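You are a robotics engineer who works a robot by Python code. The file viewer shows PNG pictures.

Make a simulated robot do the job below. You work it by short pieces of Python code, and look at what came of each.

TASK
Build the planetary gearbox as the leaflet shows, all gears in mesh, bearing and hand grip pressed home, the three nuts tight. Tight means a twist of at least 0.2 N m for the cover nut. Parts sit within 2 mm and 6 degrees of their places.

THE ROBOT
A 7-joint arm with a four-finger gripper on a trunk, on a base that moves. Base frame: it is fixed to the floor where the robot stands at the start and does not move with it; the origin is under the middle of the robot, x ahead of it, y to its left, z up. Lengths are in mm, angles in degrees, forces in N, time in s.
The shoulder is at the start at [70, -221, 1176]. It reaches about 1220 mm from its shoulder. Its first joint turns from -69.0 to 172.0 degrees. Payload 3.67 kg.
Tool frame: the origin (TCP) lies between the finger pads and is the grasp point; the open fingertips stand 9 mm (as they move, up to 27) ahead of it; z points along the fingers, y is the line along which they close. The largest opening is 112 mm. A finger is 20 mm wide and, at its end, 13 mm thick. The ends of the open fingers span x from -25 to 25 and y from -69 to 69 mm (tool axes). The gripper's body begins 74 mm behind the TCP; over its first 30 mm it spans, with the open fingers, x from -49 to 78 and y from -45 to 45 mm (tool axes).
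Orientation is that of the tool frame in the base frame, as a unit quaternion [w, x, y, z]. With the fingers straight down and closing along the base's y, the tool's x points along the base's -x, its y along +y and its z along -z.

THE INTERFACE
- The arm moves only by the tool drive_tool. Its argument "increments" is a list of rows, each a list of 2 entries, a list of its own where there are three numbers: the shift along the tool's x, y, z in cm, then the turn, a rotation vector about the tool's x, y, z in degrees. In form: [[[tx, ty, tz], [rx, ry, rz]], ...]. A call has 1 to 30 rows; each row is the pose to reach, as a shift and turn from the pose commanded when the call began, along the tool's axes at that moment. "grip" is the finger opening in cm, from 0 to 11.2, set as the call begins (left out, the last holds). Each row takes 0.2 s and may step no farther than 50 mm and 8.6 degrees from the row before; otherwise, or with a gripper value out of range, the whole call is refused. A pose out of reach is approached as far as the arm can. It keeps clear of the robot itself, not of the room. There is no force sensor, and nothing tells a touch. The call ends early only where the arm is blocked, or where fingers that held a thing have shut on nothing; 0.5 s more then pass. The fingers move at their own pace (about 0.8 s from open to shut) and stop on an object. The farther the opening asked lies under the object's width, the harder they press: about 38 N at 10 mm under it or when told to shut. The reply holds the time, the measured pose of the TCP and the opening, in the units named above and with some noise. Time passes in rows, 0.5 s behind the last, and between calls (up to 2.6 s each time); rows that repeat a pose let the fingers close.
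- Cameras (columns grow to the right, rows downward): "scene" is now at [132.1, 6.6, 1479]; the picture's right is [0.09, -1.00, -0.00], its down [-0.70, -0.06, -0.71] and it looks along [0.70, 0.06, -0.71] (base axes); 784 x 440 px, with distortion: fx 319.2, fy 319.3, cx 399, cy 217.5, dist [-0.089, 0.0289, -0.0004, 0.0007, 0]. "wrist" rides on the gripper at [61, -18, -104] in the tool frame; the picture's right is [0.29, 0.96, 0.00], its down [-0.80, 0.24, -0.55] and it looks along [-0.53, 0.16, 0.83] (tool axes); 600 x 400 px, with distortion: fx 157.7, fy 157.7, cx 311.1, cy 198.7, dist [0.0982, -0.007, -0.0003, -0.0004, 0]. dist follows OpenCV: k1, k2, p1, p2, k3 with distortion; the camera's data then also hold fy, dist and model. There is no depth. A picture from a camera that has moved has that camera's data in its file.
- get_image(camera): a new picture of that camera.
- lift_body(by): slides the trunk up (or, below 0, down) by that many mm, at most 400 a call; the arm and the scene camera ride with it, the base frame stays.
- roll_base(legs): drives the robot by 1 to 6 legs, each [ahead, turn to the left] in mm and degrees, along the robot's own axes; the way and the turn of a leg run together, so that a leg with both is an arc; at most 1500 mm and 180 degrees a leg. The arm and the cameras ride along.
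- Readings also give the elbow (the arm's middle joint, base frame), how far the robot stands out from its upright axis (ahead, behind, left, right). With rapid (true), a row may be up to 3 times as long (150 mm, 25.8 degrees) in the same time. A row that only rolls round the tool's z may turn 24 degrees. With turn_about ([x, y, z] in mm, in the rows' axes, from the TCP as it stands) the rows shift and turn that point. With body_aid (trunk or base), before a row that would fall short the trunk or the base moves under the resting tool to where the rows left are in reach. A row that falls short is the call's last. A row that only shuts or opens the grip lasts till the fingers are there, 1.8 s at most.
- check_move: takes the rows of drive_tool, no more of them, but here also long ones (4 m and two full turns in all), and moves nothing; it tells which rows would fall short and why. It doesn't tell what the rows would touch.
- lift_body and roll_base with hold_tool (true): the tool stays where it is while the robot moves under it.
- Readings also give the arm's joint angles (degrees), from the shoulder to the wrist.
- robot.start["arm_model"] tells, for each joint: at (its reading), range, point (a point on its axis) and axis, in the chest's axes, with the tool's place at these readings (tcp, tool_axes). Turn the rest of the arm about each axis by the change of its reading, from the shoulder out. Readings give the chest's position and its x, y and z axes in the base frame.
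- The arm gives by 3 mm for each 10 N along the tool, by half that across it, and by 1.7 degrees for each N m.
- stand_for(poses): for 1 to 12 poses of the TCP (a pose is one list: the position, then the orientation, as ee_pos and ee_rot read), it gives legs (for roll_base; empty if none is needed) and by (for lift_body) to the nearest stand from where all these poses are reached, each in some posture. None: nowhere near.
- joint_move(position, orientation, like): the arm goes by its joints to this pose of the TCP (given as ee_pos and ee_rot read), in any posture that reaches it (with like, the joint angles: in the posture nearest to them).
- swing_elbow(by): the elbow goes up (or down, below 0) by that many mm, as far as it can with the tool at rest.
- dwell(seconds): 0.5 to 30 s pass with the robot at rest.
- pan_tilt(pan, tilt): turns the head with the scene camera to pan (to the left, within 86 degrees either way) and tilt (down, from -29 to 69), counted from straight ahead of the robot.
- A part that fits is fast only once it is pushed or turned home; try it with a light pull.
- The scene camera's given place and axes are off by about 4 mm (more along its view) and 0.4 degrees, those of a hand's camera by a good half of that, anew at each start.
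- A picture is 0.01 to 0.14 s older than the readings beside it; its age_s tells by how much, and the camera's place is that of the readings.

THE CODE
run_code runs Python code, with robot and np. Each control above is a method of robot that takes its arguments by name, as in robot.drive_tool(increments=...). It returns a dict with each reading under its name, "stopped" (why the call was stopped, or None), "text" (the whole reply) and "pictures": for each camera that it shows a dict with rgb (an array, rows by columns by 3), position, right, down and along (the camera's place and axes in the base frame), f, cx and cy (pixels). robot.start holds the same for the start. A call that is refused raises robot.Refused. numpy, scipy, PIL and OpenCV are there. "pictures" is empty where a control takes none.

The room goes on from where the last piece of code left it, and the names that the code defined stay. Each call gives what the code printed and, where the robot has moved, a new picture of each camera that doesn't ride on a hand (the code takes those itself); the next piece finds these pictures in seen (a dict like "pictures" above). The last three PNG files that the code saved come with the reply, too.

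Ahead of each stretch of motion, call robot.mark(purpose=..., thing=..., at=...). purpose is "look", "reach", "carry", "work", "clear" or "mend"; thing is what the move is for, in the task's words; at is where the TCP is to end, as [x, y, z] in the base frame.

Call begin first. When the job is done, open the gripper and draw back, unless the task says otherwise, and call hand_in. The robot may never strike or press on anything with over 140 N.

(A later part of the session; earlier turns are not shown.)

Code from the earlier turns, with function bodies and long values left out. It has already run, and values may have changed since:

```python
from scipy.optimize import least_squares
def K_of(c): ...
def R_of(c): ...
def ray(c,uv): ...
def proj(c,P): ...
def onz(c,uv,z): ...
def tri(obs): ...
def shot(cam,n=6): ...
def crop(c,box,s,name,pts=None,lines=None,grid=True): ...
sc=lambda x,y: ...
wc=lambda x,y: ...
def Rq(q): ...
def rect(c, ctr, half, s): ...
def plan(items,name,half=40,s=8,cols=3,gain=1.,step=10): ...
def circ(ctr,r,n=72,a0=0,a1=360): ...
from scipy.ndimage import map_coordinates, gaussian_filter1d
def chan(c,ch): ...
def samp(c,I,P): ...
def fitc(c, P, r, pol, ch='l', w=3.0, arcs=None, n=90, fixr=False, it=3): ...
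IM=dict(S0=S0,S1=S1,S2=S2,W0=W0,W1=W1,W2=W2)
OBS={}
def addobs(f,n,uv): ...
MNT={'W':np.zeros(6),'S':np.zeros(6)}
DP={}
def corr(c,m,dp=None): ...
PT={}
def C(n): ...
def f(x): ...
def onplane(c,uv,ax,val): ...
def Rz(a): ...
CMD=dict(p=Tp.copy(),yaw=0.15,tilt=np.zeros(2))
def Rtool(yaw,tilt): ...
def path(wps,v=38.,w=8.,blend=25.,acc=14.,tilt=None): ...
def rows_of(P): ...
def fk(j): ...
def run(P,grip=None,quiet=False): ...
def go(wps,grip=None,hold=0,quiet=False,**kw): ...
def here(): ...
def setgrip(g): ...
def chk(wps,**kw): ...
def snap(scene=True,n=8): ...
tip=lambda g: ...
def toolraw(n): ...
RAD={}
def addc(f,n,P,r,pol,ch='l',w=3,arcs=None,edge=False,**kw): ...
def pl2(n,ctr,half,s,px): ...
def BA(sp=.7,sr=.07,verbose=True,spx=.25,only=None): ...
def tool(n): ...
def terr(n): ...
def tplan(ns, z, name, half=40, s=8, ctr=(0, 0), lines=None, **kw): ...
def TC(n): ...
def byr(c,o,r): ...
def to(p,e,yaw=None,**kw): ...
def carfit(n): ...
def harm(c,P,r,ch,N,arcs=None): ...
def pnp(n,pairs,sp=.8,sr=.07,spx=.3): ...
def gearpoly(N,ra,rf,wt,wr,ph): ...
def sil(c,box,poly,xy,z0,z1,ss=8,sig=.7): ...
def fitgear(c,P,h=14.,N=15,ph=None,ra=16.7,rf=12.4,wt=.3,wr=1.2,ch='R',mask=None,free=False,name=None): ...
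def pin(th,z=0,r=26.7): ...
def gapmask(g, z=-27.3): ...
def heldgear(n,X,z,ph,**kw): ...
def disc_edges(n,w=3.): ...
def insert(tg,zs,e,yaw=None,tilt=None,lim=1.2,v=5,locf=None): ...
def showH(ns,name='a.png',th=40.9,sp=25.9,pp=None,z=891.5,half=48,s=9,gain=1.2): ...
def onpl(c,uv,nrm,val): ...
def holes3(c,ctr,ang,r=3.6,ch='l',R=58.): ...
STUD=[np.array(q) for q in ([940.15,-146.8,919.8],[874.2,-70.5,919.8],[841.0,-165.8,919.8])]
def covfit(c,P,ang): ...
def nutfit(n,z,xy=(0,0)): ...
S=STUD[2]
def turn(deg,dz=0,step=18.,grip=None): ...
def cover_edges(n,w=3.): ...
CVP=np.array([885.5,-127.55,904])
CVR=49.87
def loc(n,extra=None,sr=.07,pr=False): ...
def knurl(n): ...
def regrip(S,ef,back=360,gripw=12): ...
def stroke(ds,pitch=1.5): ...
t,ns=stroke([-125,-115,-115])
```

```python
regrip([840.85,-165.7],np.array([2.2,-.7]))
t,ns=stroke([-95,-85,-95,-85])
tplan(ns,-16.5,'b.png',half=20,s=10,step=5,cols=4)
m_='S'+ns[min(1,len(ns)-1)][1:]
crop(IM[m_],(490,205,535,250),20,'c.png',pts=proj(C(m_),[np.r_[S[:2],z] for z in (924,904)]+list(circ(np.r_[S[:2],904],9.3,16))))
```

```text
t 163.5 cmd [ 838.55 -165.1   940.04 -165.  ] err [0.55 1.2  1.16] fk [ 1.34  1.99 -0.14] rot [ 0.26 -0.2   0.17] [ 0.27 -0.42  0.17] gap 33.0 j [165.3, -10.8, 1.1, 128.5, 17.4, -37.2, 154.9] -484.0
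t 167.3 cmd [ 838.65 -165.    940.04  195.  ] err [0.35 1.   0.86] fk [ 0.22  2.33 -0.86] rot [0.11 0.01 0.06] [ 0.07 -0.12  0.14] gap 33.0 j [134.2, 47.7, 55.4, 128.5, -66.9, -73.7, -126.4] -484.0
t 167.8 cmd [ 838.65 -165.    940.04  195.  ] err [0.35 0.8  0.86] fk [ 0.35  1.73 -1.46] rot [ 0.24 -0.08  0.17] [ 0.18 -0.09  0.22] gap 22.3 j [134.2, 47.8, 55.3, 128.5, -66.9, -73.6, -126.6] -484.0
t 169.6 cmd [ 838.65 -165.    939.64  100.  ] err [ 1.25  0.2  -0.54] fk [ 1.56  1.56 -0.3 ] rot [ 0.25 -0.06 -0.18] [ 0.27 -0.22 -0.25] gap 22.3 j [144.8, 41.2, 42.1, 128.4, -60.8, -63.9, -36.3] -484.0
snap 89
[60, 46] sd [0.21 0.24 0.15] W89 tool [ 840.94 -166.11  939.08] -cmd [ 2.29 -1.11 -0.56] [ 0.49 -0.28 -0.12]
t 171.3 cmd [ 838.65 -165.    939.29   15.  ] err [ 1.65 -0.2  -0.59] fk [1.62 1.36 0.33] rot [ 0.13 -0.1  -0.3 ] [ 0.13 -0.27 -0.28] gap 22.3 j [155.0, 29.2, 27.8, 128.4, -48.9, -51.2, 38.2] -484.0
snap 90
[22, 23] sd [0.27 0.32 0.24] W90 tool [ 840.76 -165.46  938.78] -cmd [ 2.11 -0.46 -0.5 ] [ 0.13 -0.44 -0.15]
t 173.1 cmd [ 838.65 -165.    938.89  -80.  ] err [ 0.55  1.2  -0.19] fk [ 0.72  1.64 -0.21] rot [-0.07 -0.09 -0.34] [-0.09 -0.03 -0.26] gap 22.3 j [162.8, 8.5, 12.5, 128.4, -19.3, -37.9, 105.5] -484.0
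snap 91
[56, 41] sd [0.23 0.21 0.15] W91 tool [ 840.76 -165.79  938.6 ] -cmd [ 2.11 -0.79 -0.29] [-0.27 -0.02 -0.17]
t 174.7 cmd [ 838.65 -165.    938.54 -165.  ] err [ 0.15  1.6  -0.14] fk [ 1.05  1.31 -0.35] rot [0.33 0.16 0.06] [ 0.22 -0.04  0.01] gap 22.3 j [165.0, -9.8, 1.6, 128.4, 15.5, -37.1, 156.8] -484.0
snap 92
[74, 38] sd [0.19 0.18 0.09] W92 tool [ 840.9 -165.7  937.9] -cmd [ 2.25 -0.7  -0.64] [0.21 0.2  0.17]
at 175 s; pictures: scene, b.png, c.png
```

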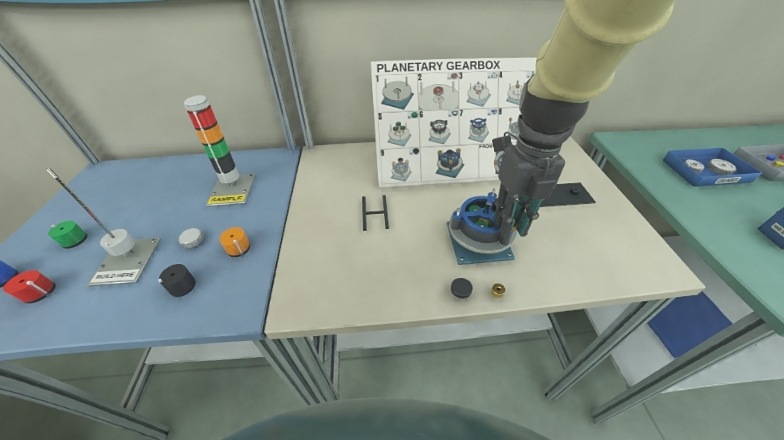

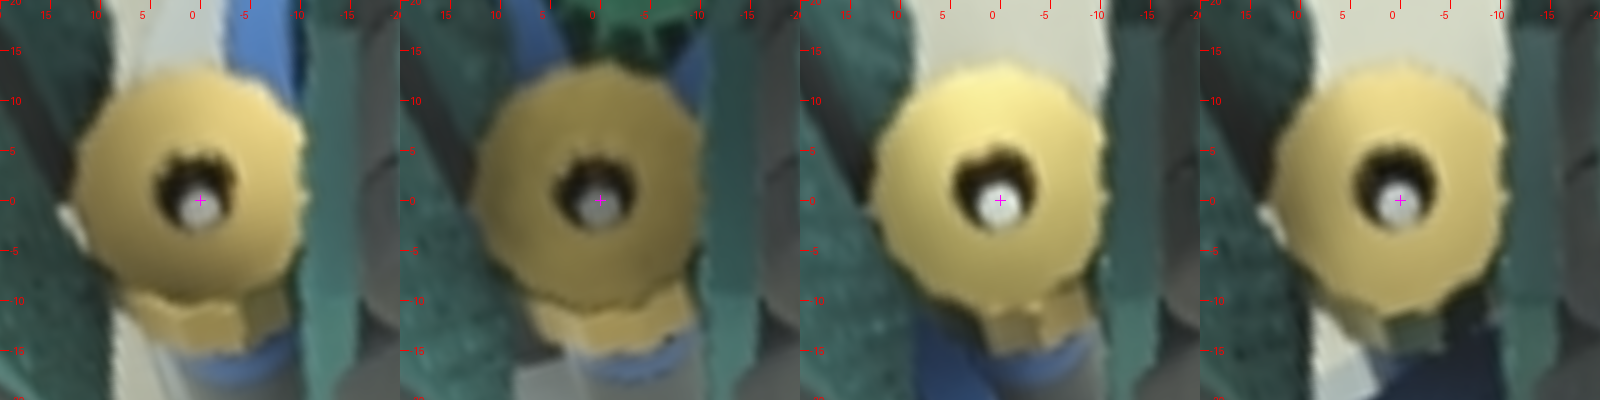

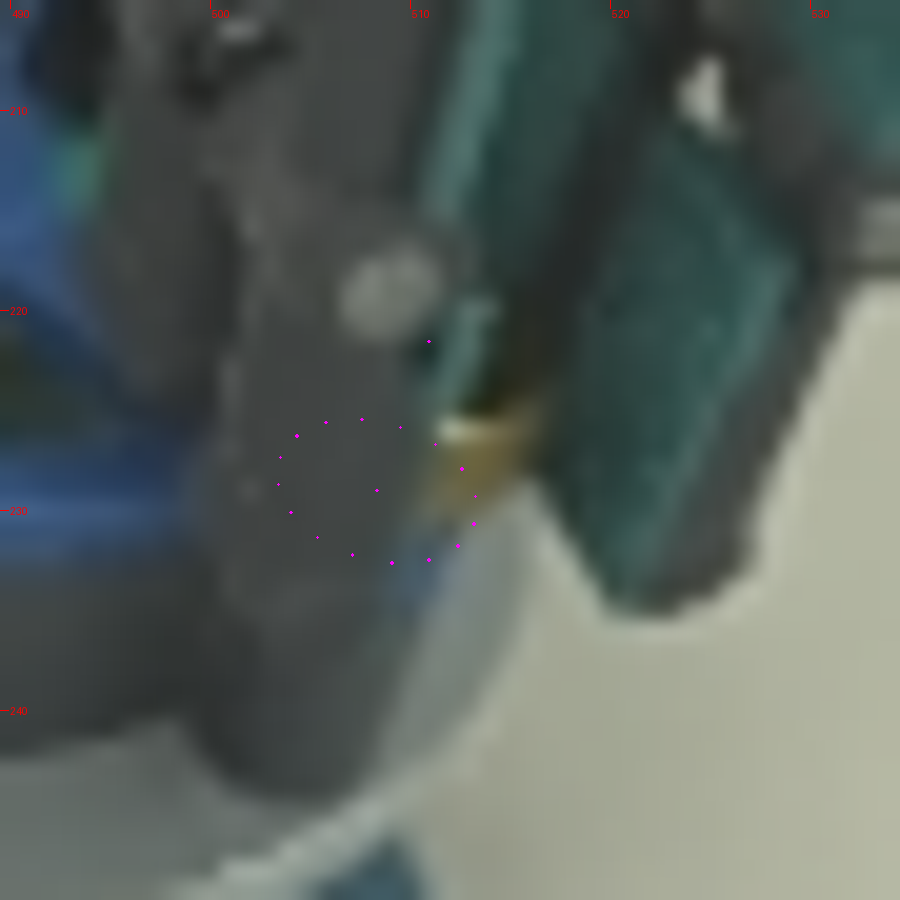

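```python
def nutz(n):
    c=TC(n); o=fitc(c,[0.6,0.2,-16.5],4,1,'R',2,arcs=[(50,310)]); o2=fitc(c,o['P'],11.9,-1,'yel',1.5,arcs=[(-35,35)],fixr=True)
    p,R=tool(n); z=c['position'][2]+(o['P'][2]-c['position'][2])*(0-c['position'][0])/(o['P'][0]-c['position'][0])
    print(n,'yaw',IM[n]['r']['cmd'][3],'hole',o['P'][:2],round(o['r'],2),'rim',o2['P'][:2],'tool z %.2f nut top %.2f'%(p[2],p[2]+z)); return p[2]+z
for i in range(74,93): nutz('W%d'%i)
addc('n3','W22',onz(C('W22'),(296.3,226.3),838),3.8,1,'R',2.5); addc('n3','W36',onz(C('W36'),wc(852,35),838),3.8,1,'R',2.5); addc('n3','S4',onz(C('S4'),(552.7,164.7),838),3.8,1,'R',2.5)
N3,r_=tri([(C(m_),uv) for m_,uv in OBS['n3'].items()]); print(N3,r_)
plan([(C(m_),N3,[circ(N3,12,24),circ(N3-[0,0,10],12,24),circ(np.r_[N3[:2],817.5],7,24)]) for m_ in ['W22','W43','S4']],'a.png',half=28,s=9,step=5)
```

```text
W74 yaw 215.0 hole [-0.04 -0.12] 3.91 rim [-0.12  0.04] tool z 945.20 nut top 928.62
W75 yaw 215.0 hole [-0.14 -0.11] 3.85 rim [-0.13  0.04] tool z 945.09 nut top 928.32
W76 yaw 105.0 hole [ 0.02 -0.04] 3.95 rim [-0.03 -0.31] tool z 944.94 nut top 928.47
W77 yaw -5.0 hole [-0.04 -0.04] 3.89 rim [0.35 0.19] tool z 944.62 nut top 928.03
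W78 yaw -80.0 hole [0.22 0.05] 3.96 rim [0.24 0.03] tool z 944.46 nut top 928.40
W79 yaw -150.0 hole [-0.02 -0.08] 3.91 rim [0.17 0.06] tool z 943.75 nut top 927.21
W80 yaw 185.0 hole [-1.23 -1.1 ] 3.98 rim [-1.2  -1.12] tool z 942.96 nut top 923.96
W81 yaw 95.0 hole [0.42 0.26] 4.13 rim [0.62 0.06] tool z 942.53 nut top 926.87
W82 yaw 5.0 hole [0.29 0.11] 3.8 rim [0.8  0.26] tool z 942.06 nut top 926.12
W83 yaw -65.0 hole [-0.28  0.48] 3.58 rim [0.48 0.19] tool z 942.51 nut top 925.46
W84 yaw -130.0 hole [0.09 0.25] 3.89 rim [0.57 0.26] tool z 941.56 nut top 925.24
W85 yaw -170.0 hole [0.48 0.34] 4.04 rim [0.58 0.33] tool z 941.47 nut top 925.90
W86 yaw 65.0 hole [0.68 0.3 ] 4.14 rim [1.   0.11] tool z 941.14 nut top 925.97
W87 yaw -50.0 hole [0.05 0.16] 3.55 rim [0.66 0.55] tool z 941.28 nut top 924.89
W88 yaw -165.0 hole [0.67 0.36] 4.08 rim [1.04 0.42] tool z 939.75 nut top 924.56
W89 yaw 100.0 hole [0.76 0.27] 4.08 rim [1.33 0.04] tool z 939.08 nut top 924.07
W90 yaw 15.0 hole [0.59 0.33] 3.94 rim [1.56 0.26] tool z 938.78 nut top 923.45
W91 yaw -80.0 hole [1.19 0.48] 4.19 rim [1.53 0.4 ] tool z 938.60 nut top 924.40
W92 yaw -165.0 hole [1.13 0.43] 4.17 rim [1.47 0.36] tool z 937.90 nut top 923.58
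n3 W22 [1162.07 -353.74  838.  ] 3.2 0.08 90
n3 W36 [1162.39 -353.18  838.  ] 4.17 0.09 90
n3 S4 [1161.01 -354.53  838.  ] 2.68 0.33 90
[1162.31 -353.57  838.08] [array([ 0.08, -1.42]), array([0.02, 0.21]), array([-0.77,  0.13]), array([-0.46, -0.32])]
at 175 s; pictures: a.png
```

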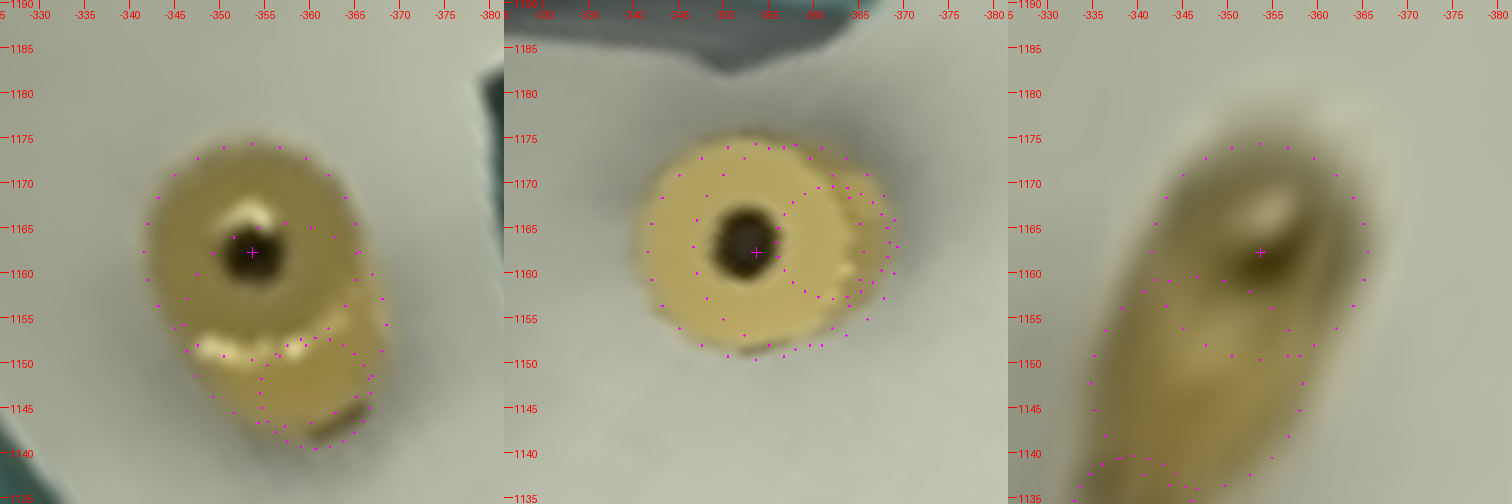

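```python
def regrip(S,ef,back=360,gripw=12,dz=0):
    setgrip(33)
    nrow=int(np.ceil(back/23.5))+1; w=np.ones(nrow); w[0]=w[-1]=.5; s=np.cumsum(w)/w.sum(); P=np.repeat([here()],nrow,0); P[:,3]+=back*s; P[:,2]+=dz*s
    P[:,:2]+=np.outer(s,np.array(S[:2])-ef[:2]-CMD['p'][:2]); run(P); setgrip(gripw)
regrip([840.85,-165.7],np.array([2.2,-.7]),dz=1.5)
t,ns=stroke([-95,-85,-95,-85],1.0)
for m_ in ns: nutz(m_)
tplan(ns,-16.5,'b.png',half=20,s=10,step=5,cols=4)
```

```text
t 175.6 cmd [ 838.65 -165.    938.54 -165.  ] err [ 0.65  0.6  -0.24] fk [1.14 1.47 0.22] rot [ 0.01 -0.11  0.06] [-0.07 -0.14 -0.01] gap 33.2 j [165.1, -10.1, 1.6, 128.4, 15.5, -37.1, 156.9] -484.0
t 179.4 cmd [ 838.65 -165.    940.04  195.  ] err [ 0.55  0.7  -1.24] fk [ 1.07  1.18 -0.64] rot [-0.13  0.1  -0.18] [-0.13  0.06 -0.07] gap 33.2 j [133.9, 47.8, 55.7, 128.3, -66.9, -74.2, -126.3] -484.0
t 179.9 cmd [ 838.65 -165.    940.04  195.  ] err [ 0.85  0.9  -1.24] fk [ 1.    1.67 -0.71] rot [-0.24  0.08  0.06] [-0.2   0.06  0.1 ] gap 22.7 j [133.9, 47.7, 55.7, 128.3, -66.9, -74.2, -126.4] -484.0
t 181.7 cmd [ 838.65 -165.    939.77  100.  ] err [ 0.55  0.9  -1.47] fk [ 0.98  1.74 -0.22] rot [ 0.25 -0.06  0.71] [ 0.07 -0.11  0.73] gap 22.5 j [144.3, 41.5, 42.8, 128.4, -61.1, -64.6, -36.9] -484.0
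snap 93
[60, 49] sd [0.21 0.24 0.15] W93 tool [ 840.92 -166.47  939.36] -cmd [ 2.27 -1.47 -0.42] [0.31 0.01 0.69]
RESISTS
W93 yaw 100.0 hole [0.78 0.06] 4.04 rim [ 1.32 -0.24] tool z 939.36 nut top 924.38
at 182 s; pictures: scene, b.png
```

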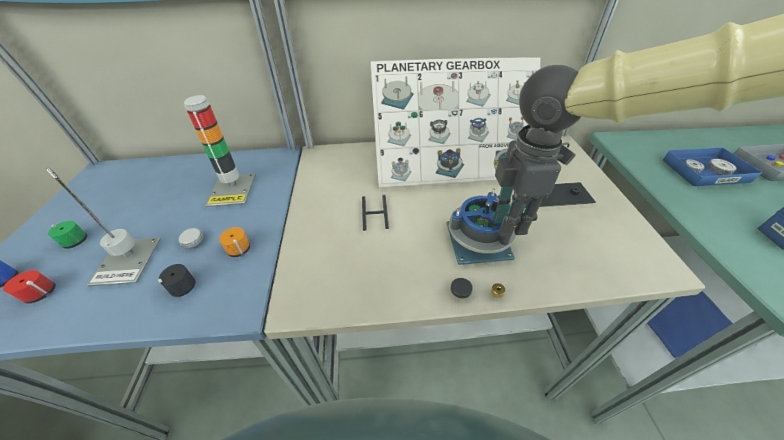

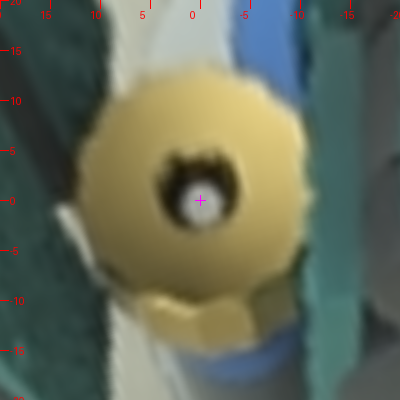

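```python
r=turn(-40,0,step=10); k=snap(); n='W%d'%k; loc(n); nutz(n)
tplan(['W89','W93',n],-14,'b.png',half=18,s=13,step=5,cols=3)
plan([(C(m_),[840.9,-165.7,924.3]) for m_ in ['W92','W93',n]],'a.png',half=18,s=13,step=5)
```

```text
t 183.2 cmd [ 838.65 -165.    939.77   60.  ] err [ 0.95  0.1  -1.17] fk [ 0.83  1.33 -1.92] rot [0.1  0.06 0.26] [-0.03  0.04  0.34] gap 21.7 j [148.9, 37.0, 36.4, 128.4, -57.0, -59.3, -0.1] -484.0
snap 94
[20, 44] sd [0.28 0.25 0.21] W94 tool [ 840.33 -166.33  937.89] -cmd [ 1.68 -1.33 -1.88] [ 0.16 -0.17  0.37]
W94 yaw 60.0 hole [1.55 0.37] 4.03 rim [2.21 0.27] tool z 937.89 nut top 924.39
at 183 s; pictures: scene, b.png, a.png
```

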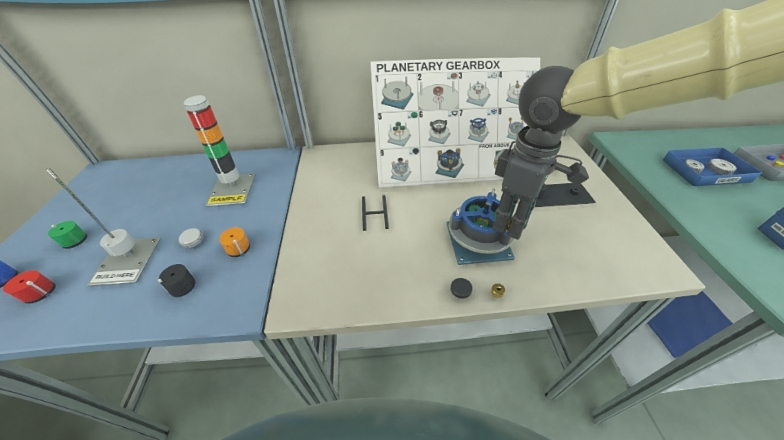

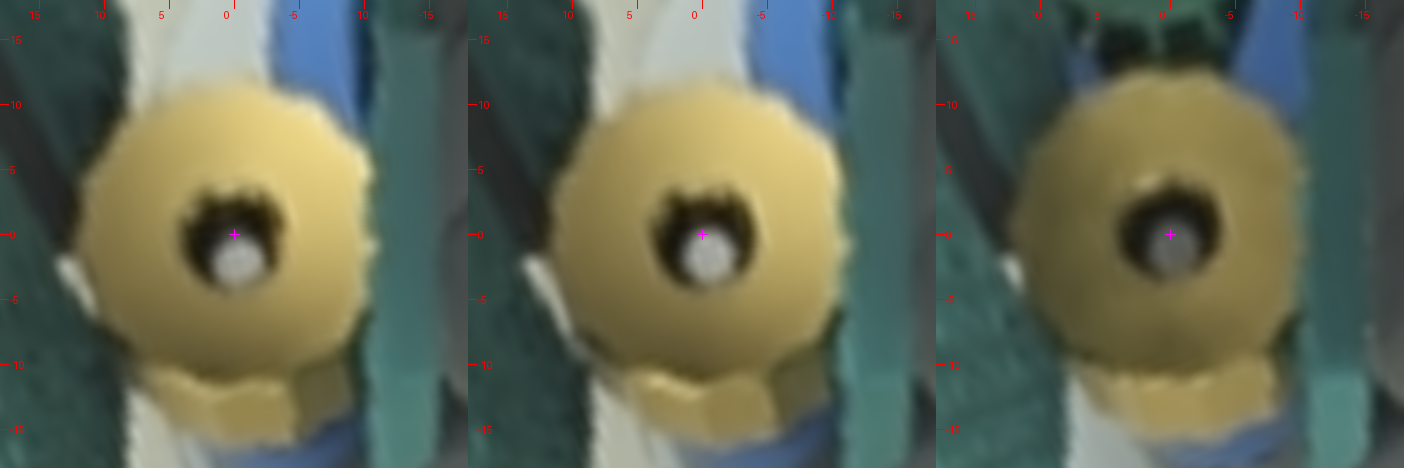

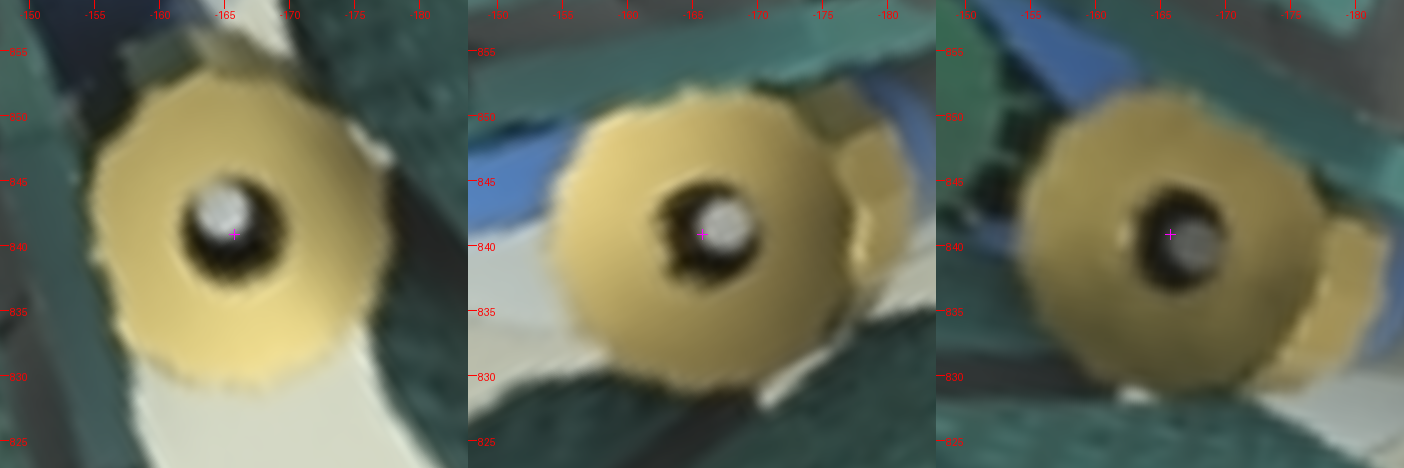

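```python
o=fitc(C('S4'),onz(C('S4'),(498.2,288.3),838.3),3.8,1,'R',2.5); N1=o['P']; print(N1)
robot.mark(purpose='clear',thing='first cover nut',at=[S[0],S[1],975])
setgrip(34); p=CMD['p'].copy(); y=95; T=N1-[2,-.3,0]
robot.mark(purpose='reach',thing='second cover nut',at=[T[0],T[1],855])
wp=[(p[0],p[1],985,62),(T[0]-4,T[1],982,85),(T[0],T[1],875,y)]; chk(wp,blend=25,acc=11)
go(wp,grip=38,blend=25,acc=11,tilt=(0,.15)); k=snap(); n='W%d'%k; e=terr(n)
q=nutfit(n,-35.7)
tplan([n],-35.7,'b.png',half=25,s=12,step=5)
crop(IM[n],(100,0,520,290),3,'a.png')
```

```text
[ 751.19 -149.75  838.3 ]
t 183.9 cmd [ 838.65 -165.    939.77   60.  ] err [ 0.85  0.9  -1.17] fk [ 1.03  2.02 -0.73] rot [ 0.1   0.06 -0.16] [ 0.04  0.1  -0.24] gap 34.7 j [149.0, 36.9, 36.4, 128.3, -56.7, -59.3, 0.3] -484.0
every row is in reach
t 186.3 cmd [ 749.19 -149.45  875.     95.  ] err [-0.59  0.35 -0.3 ] fk [ 0.61  2.03 -0.3 ] rot [-0.18  0.17 -0.22] [-0.22  0.1  -0.21] gap 37.7 j [143.6, 39.7, 40.0, 140.8, -68.9, -56.3, -18.0] -484.0
snap 95
W95 tool [ 750.31 -148.95  873.69] -cmd [ 1.13  0.5  -1.31] [ 0.08  0.26 -0.15]
W95 hole [ -0.13  -1.51 -35.7 ] 3.93 0.09 far rim 12.09
at 186 s; pictures: scene, b.png, a.png
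```

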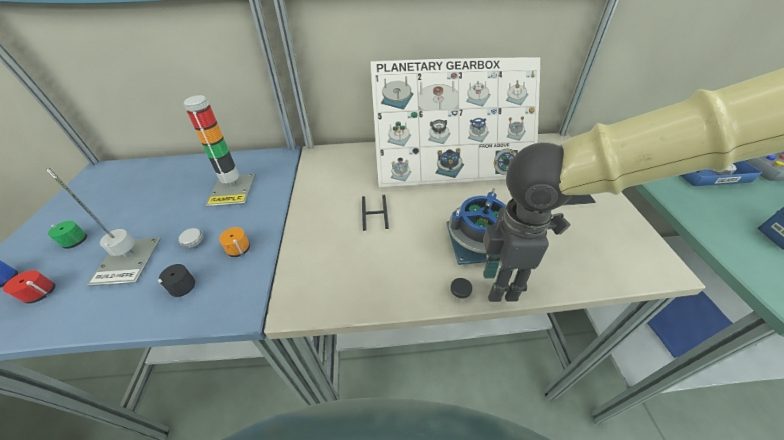

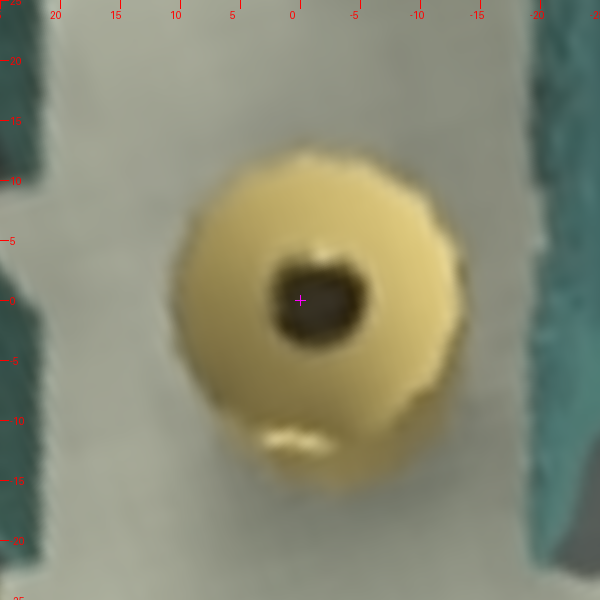

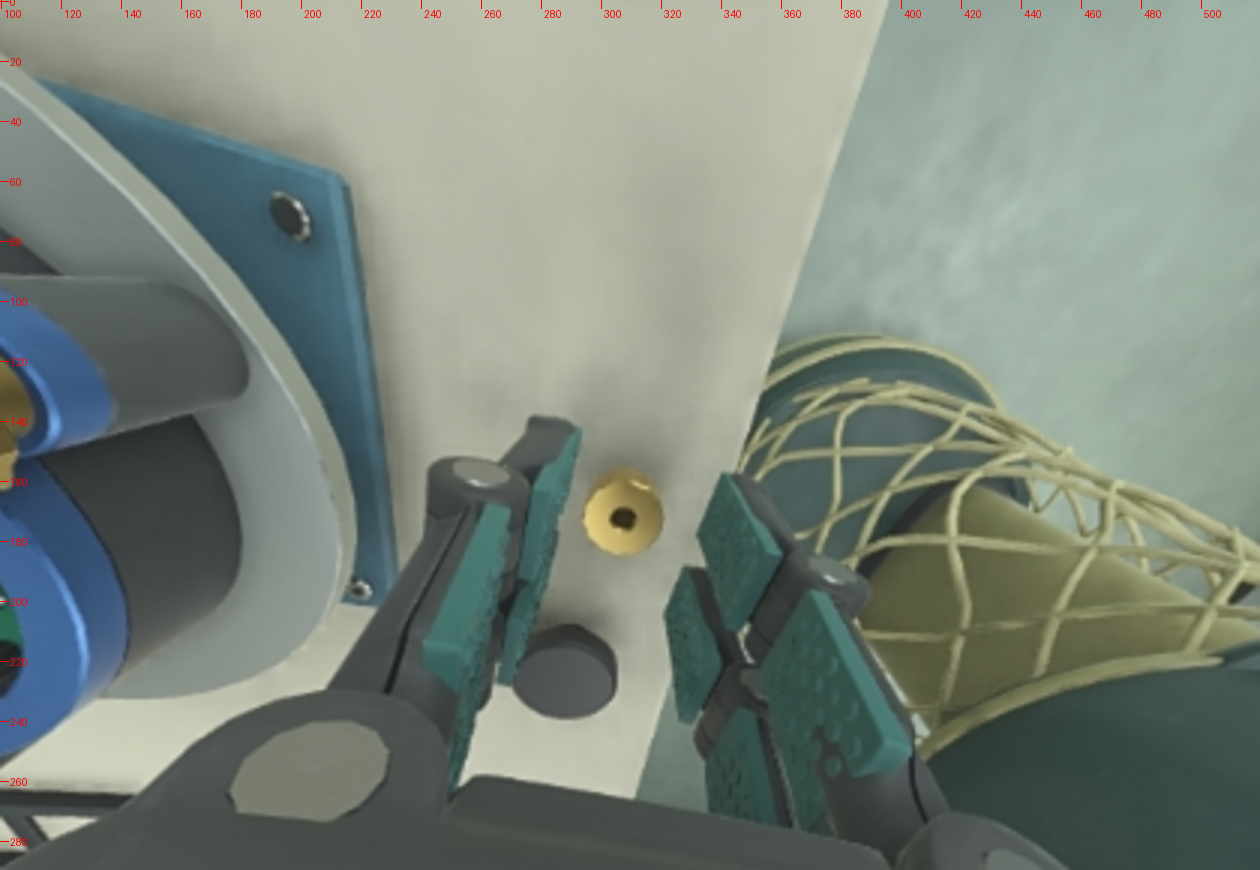

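```python
go([CMD['p']+Rz(y)@np.array([0,-1.4,-19.3])],v=10,acc=7)
setgrip(10); k=snap(False); nb='W%d'%k; terr(nb); nutfit(nb,-16.5)
S=np.array([874.15,-70.5,919.8])
robot.mark(purpose='carry',thing='second cover nut',at=[S[0],S[1],945])
T=S-[2.2,-.7,0]; p=CMD['p'].copy(); y=225
wp=[(p[0],p[1],885,98),(p[0]+10,p[1]+10,985,145),(T[0],T[1],992,210),(T[0],T[1],966,y)]
chk(wp,blend=30,acc=14,w=8.4)
go(wp,blend=30,acc=14,w=8.4,tilt=(0,.1)); k=snap(); n='W%d'%k; e=loc(n); nutfit(n,-16.5)
crop(IM[n],(150,0,480,280),3,'a.png')
```

```text
t 187.4 cmd [ 750.58 -149.33  855.7    95.  ] err [-0.08  1.43 -0.4 ] fk [-0.52  2.41 -0.92] rot [-0.26  0.24 -0.22] [-0.34  0.22 -0.05] gap 37.7 j [141.9, 38.5, 38.7, 141.0, -71.5, -54.3, -16.6] -484.0
t 188.2 cmd [ 750.58 -149.33  855.7    95.  ] err [ 0.12  1.23 -0.5 ] fk [-0.24  1.66 -0.63] rot [-0.26  0.24 -0.22] [-0.31  0.18 -0.18] gap 21.9 j [142.0, 38.6, 38.6, 141.0, -71.5, -54.3, -16.6] -484.0
snap 96
W96 tool [ 751.41 -147.2   855.4 ] -cmd [ 0.83  2.12 -0.3 ] [-0.05  0.12 -0.1 ]
W96 hole [ -0.32  -0.07 -16.5 ] 3.67 0.14 far rim 12.48
every row is in reach
t 192.3 cmd [871.95 -69.8  966.   225.  ] err [0.65 0.   0.9 ] fk [ 0.34  2.36 -0.63] rot [-0.06 -0.25 -0.08] [ 0.03 -0.28 -0.02] gap 21.9 j [126.6, 37.8, 66.5, 120.8, -65.1, -76.7, -150.7] -484.0
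snap 97
[35, 39] sd [0.26 0.26 0.2 ] W97 tool [875.04 -69.48 966.46] -cmd [3.09 0.32 0.46] [ 0.02 -0.01 -0.02]
W97 hole [  0.27  -0.03 -16.5 ] 4.11 0.1 far rim 12.01
at 192 s; pictures: scene, a.png
```

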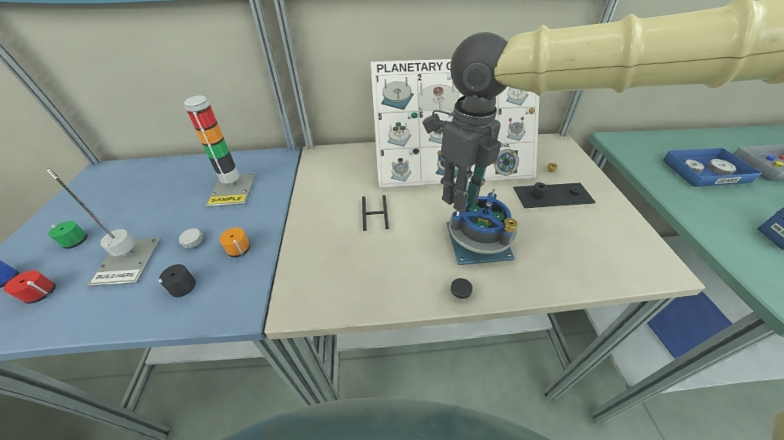

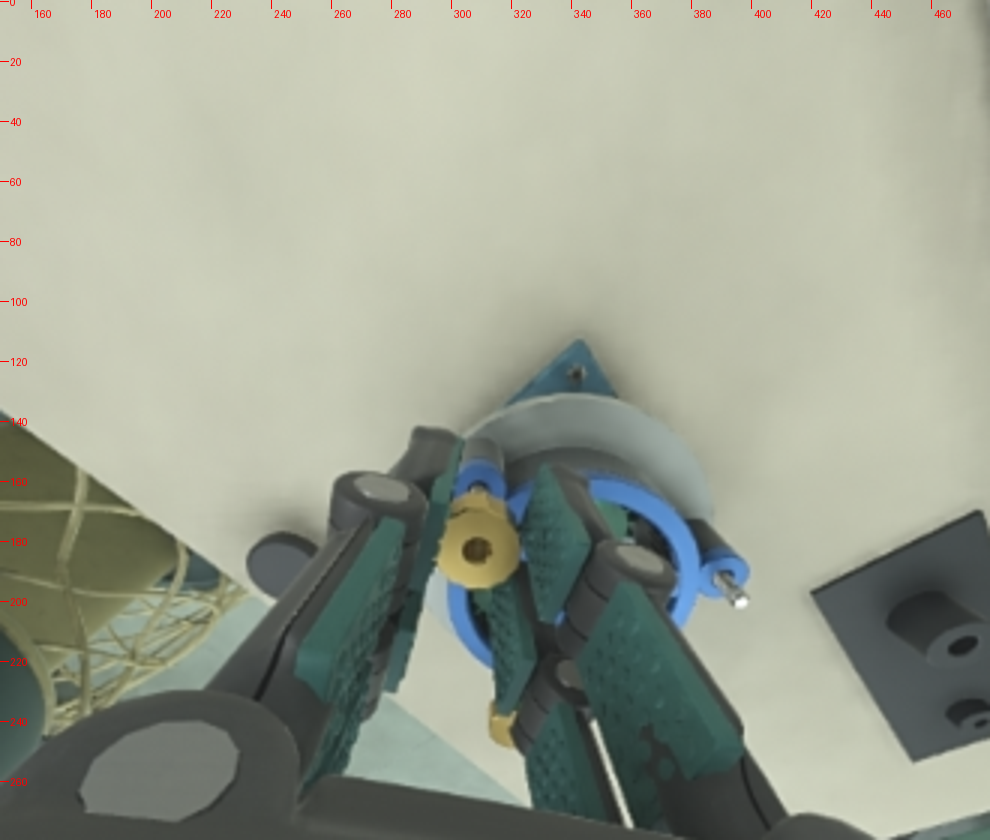

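```python
o=fitc(C(n),STUD[0],2.2,-1,'l',1.5); print('stud A check',o['P']-STUD[0],o['r'])
o=fitc(C(n),np.r_[S[:2],904],3.9,1,'B',1.5,arcs=[(-20,130)]); print('ear check',o['P']-S,o['r'])
to([S[0],S[1],958],e-[.3,.3,.5],v=6,acc=6); k=snap(False); n='W%d'%k; e=loc(n)
to([S[0],S[1],950],e,v=4,acc=4); k=snap(False); n='W%d'%k; e1=loc(n)
if e1[2]<e[2]+1.2:
    e=(e+e1)/2; to([S[0],S[1],943],e,v=4,acc=4); k=snap(False); n='W%d'%k; e1=loc(n); nutz(n)
```

```text
stud A check [ 0.12 -1.01  0.  ] 2.129133945284891
ear check [  0.27  -0.16 -15.8 ] 4.409831020263946
t 193.2 cmd [871.36 -70.52 958.04 225.  ] err [ 1.14  0.02 -0.04] fk [ 1.46  1.08 -1.51] rot [-0.   -0.1  -0.18] [-0.01 -0.24 -0.26] gap 21.9 j [126.2, 37.9, 65.9, 121.1, -65.8, -76.1, -150.4] -484.0
snap 98
[36, 46] sd [0.25 0.25 0.19] W98 tool [874.38 -70.62 958.19] -cmd [ 3.02 -0.11  0.14] [ 0.02 -0.02 -0.13]
t 194.1 cmd [871.13 -70.39 949.86 225.  ] err [0.87 0.29 0.64] fk [ 0.76  1.37 -0.63] rot [ 0.24 -0.37 -0.23] [ 0.14 -0.49 -0.2 ] gap 21.9 j [125.9, 37.9, 65.5, 121.6, -66.6, -75.3, -150.0] -484.0
snap 99
[36, 39] sd [0.25 0.24 0.18] W99 tool [874.02 -70.55 950.23] -cmd [ 2.89 -0.15  0.37] [ 0.07 -0.11 -0.07]
t 194.8 cmd [871.2  -70.37 942.74 225.  ] err [0.7  1.17 2.86] fk [1.77 1.12 1.66] rot [ 0.09 -0.31 -0.08] [ 0.13 -0.43 -0.33] gap 21.9 j [125.7, 37.8, 65.1, 121.6, -66.9, -74.9, -149.9] -484.0
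snap 100
[35, 40] sd [0.24 0.23 0.18] W100 tool [874.52 -70.33 945.16] -cmd [3.32 0.04 2.41] [ 0.11 -0.1  -0.1 ]
W100 yaw 225.0 hole [ 0.21 -0.12] 3.93 rim [0.36 0.56] tool z 945.16 nut top 929.07
at 195 s; pictures: scene
```

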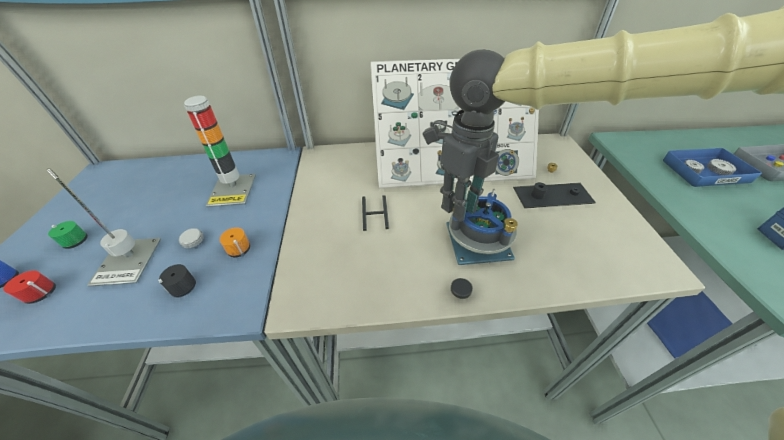

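```python
robot.mark(purpose='work',thing='second cover nut',at=[S[0],S[1],940])
P=np.repeat([here()],20,0); P[:,3]-=np.arange(1,21)*19.5; print(robot.check_move(increments=rows_of(P))['text'])
for i in range(3):
    if i: regrip(S,np.array([2.6,-.5]),back=390,dz=1.3 if i==1 else 0,gripw=10)
    r=turn(-390,-1.08,step=21); k=snap(False); n='W%d'%k; loc(n); nutz(n)
    if r['stopped'] or r['drotfk'][2]>.65: break
tplan([n],-16.5,'b.png',half=20,s=10,step=5)
```

```text
would fall short: row 10, 11, 12, 13, 14, 15, 16, 17 (row 10: joint 6, 7 at its end (1 is at the shoulder); short by 1.0 mm and 134.0 degrees; another posture of the arm reaches the last pose; with body_aid the robot looks for a place from which the rows are in reach)
t 199.3 cmd [ 871.2   -70.37  941.66 -165.  ] err [1.   1.17 0.94] fk [1.34 1.84 1.38] rot [ 0.14 -0.31  0.17] [ 0.13 -0.3   0.25] gap 21.9 j [163.5, -15.0, 9.3, 121.6, 18.0, -40.5, 164.5] -484.0
snap 101
[39, 45] sd [0.25 0.28 0.26] W101 tool [874.35 -69.39 944.99] -cmd [3.16 0.98 3.33] [ 0.07 -0.01  0.39]
W101 yaw -165.0 hole [ 0.4  -0.02] 3.92 rim [0.28 0.08] tool z 944.99 nut top 929.29
t 199.8 cmd [ 871.2   -70.37  941.66 -165.  ] err [0.   1.07 0.64] fk [ 0.08  1.4  -0.66] rot [ 0.14 -0.31  0.17] [ 0.14 -0.21  0.13] gap 32.6 j [163.4, -15.0, 9.3, 121.8, 18.1, -40.3, 164.5] -484.0
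t 203.9 cmd [871.55 -70.   942.96 225.  ] err [ 1.95 -0.3  -0.56] fk [1.17 2.   0.14] rot [-0.06 -0.25  0.28] [-0.08 -0.24  0.32] gap 32.6 j [122.4, 38.6, 68.8, 121.5, -68.5, -77.7, -149.3] -484.0
t 204.4 cmd [871.55 -70.   942.96 225.  ] err [ 1.85 -0.6  -0.86] fk [0.8  1.28 0.13] rot [ 0.03 -0.46 -0.18] [-0.03 -0.27 -0.22] gap 21.9 j [122.5, 38.7, 68.7, 121.6, -68.5, -77.6, -148.8] -484.0
t 208.8 cmd [ 871.55  -70.    941.88 -165.  ] err [ 0.45  0.3  -0.18] fk [ 1.04  1.23 -0.39] rot [ 0.14 -0.31 -0.18] [ 0.05 -0.22 -0.06] gap 21.9 j [163.1, -13.7, 10.1, 121.6, 15.6, -40.0, 167.0] -484.0
snap 102
[40, 46] sd [0.25 0.27 0.24] W102 tool [874.76 -69.63 942.34] -cmd [3.21 0.37 0.46] [0.21 0.11 0.02]
W102 yaw -165.0 hole [1.06 0.31] 4.13 rim [1.14 0.22] tool z 942.34 nut top 927.90
t 209.3 cmd [ 871.55  -70.    941.88 -165.  ] err [ 1.65  1.8  -0.78] fk [ 0.75  2.36 -0.53] rot [ 0.26 -0.3  -0.3 ] [ 0.14 -0.2  -0.14] gap 32.8 j [163.1, -13.7, 10.2, 121.6, 15.7, -40.0, 167.1] -484.0
t 213.4 cmd [871.55 -70.   941.88 225.  ] err [ 1.05 -0.4  -0.28] fk [ 0.29  1.71 -1.27] rot [-0.   -0.1  -0.18] [ 0.02 -0.   -0.15] gap 32.8 j [121.8, 38.8, 69.2, 121.6, -68.7, -77.9, -148.7] -484.0
t 213.9 cmd [871.55 -70.   941.88 225.  ] err [ 1.75  1.4  -0.98] fk [ 0.82  1.62 -0.37] rot [ 0.04 -0.21 -0.18] [-0.01 -0.2  -0.13] gap 22.1 j [121.9, 38.8, 69.2, 121.6, -68.8, -77.9, -148.7] -484.0
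t 218.3 cmd [ 871.55  -70.    940.8  -165.  ] err [ 1.55  1.1  -0.9 ] fk [ 0.91  0.85 -0.38] rot [ 0.21  0.04 -0.64] [ 0.04 -0.09 -0.55] gap 22.1 j [162.9, -13.3, 10.3, 121.6, 14.9, -39.9, 168.1] -484.0
snap 103
[40, 43] sd [0.24 0.28 0.26] W103 tool [874.7  -69.38 941.24] -cmd [3.15 0.62 0.44] [ 0.14  0.22 -0.41]
W103 yaw -165.0 hole [1.08 0.23] 4.13 rim [1.27 0.19] tool z 941.24 nut top 926.83
at 218 s; pictures: scene, b.png
```

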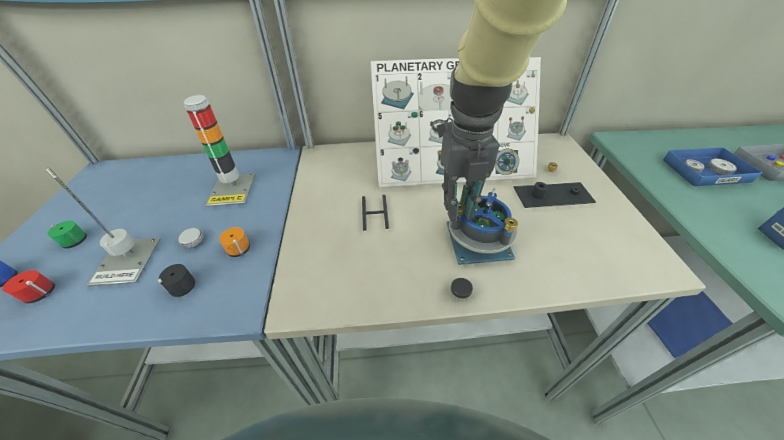

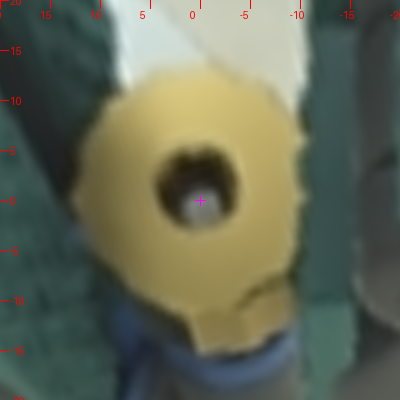

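```python
regrip(S,np.array([2.8,-.2]),back=390,dz=.5,gripw=10)
t,ns=stroke([-245,-75,-65],1.0)
for m_ in ns: nutz(m_)
tplan(['W103']+ns,-14.5,'b.png',half=18,s=11,step=5,cols=4)
```

```text
t 219.3 cmd [ 871.55  -70.    940.8  -165.  ] err [0.35 0.2  0.9 ] fk [0.2  2.25 0.5 ] rot [ 0.11 -0.09 -0.07] [ 0.13 -0.05 -0.12] gap 32.8 j [163.0, -13.2, 10.5, 121.6, 14.8, -40.0, 167.9] -484.0
t 223.3 cmd [871.35 -70.3  941.3  225.  ] err [0.95 0.5  0.2 ] fk [0.93 1.94 0.44] rot [ 0.04 -0.21  0.28] [-0.06 -0.21  0.33] gap 32.8 j [121.5, 38.9, 69.7, 121.6, -69.0, -78.3, -149.0] -484.0
t 223.8 cmd [871.35 -70.3  941.3  225.  ] err [ 1.35 -0.6   0.3 ] fk [ 0.93  1.47 -0.3 ] rot [ 0.15 -0.16  0.03] [-0.12 -0.14 -0.01] gap 22.0 j [121.5, 38.9, 69.6, 121.6, -69.0, -78.3, -148.7] -484.0
t 227.2 cmd [871.35 -70.3  940.62 -20.  ] err [ 0.25  0.2  -0.12] fk [ 0.74  1.6  -0.97] rot [ 0.11 -0.12 -0.15] [ 0.1  -0.15 -0.24] gap 22.0 j [150.4, 18.2, 33.5, 121.7, -41.4, -48.8, 74.4] -484.0
snap 104
[58, 53] sd [0.24 0.21 0.15] W104 tool [873.57 -70.22 940.72] -cmd [2.22 0.08 0.1 ] [-0.03 -0.31 -0.21]
t 228.7 cmd [871.35 -70.3  940.41 -95.  ] err [ 0.25  0.2  -0.11] fk [0.55 0.8  0.15] rot [ 0.09 -0.02  1.03] [ 0.11 -0.11  0.91] gap 22.6 j [158.4, 3.1, 20.9, 121.7, -15.9, -40.0, 125.1] -484.0
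snap 105
[34, 9] sd [0.3  0.33 0.27] W105 tool [874.11 -69.94 940.53] -cmd [2.76 0.36 0.12] [-0.1  -0.03  1.05]
RESISTS
W104 yaw -20.0 hole [-0.1   0.02] 3.63 rim [ 0.42 -0.16] tool z 940.72 nut top 924.03
W105 yaw -95.0 hole [0.69 0.12] 4.05 rim [ 0.72 -0.18] tool z 940.53 nut top 925.38
at 229 s; pictures: scene, b.png
```

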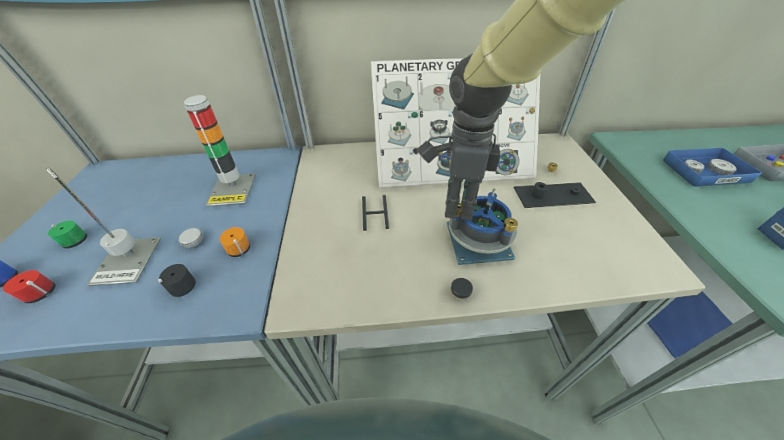

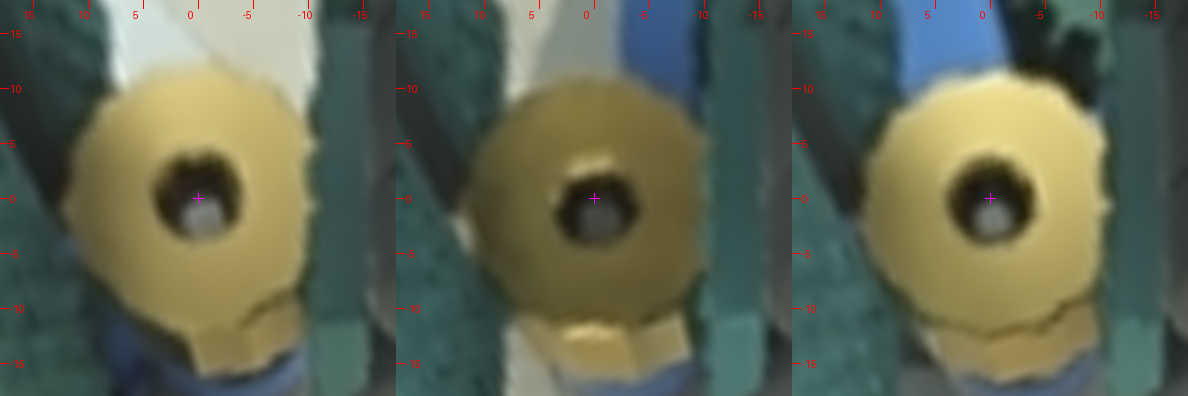

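```python
robot.mark(purpose='clear',thing='second cover nut',at=[S[0],S[1],975])
setgrip(34); p=CMD['p'].copy(); y=101; T=N3-[1.5,-.3,0]
robot.mark(purpose='reach',thing='third cover nut',at=[T[0],T[1],855])
wp=[(p[0],p[1],985,-90),(1040,-310,975,60),(T[0]-4,T[1]-6,935,y),(T[0],T[1],875,y)]; print(len(path(wp,blend=30,acc=12,w=8.5)))
go(wp,grip=38,blend=30,acc=12,w=8.5,tilt=(0,.15)); k=snap(); n='W%d'%k; e=terr(n)
q=nutfit(n,-35.7)
crop(IM[n],(100,0,520,290),3,'a.png')
crop(IM['S%d'%k],(490,30,650,200),6,'c.png')
```

```text
t 229.3 cmd [871.35 -70.3  940.41 -95.  ] err [ 0.85  0.3  -0.21] fk [-0.38  1.84 -0.63] rot [ 0.08 -0.18 -0.11] [ 0.05 -0.12 -0.1 ] gap 33.8 j [158.5, 2.7, 20.8, 121.8, -15.4, -39.8, 125.8] -484.0
28
t 235.3 cmd [1160.81 -353.27  875.    101.  ] err [ 0.49 -0.33  0.1 ] fk [ 0.69  1.81 -0.37] rot [ 0.23 -0.05  0.28] [0.05 0.05 0.21] gap 38.0 j [119.9, 39.3, 45.7, 78.9, -61.6, -72.8, -74.9] -484.0
snap 106
W106 tool [1161.51 -353.28  873.9 ] -cmd [ 0.7  -0.01 -1.1 ] [0.38 0.04 0.34]
W106 hole [  0.57  -0.69 -35.7 ] 3.94 0.1 far rim 11.93
at 235 s; pictures: scene, a.png, c.png
```

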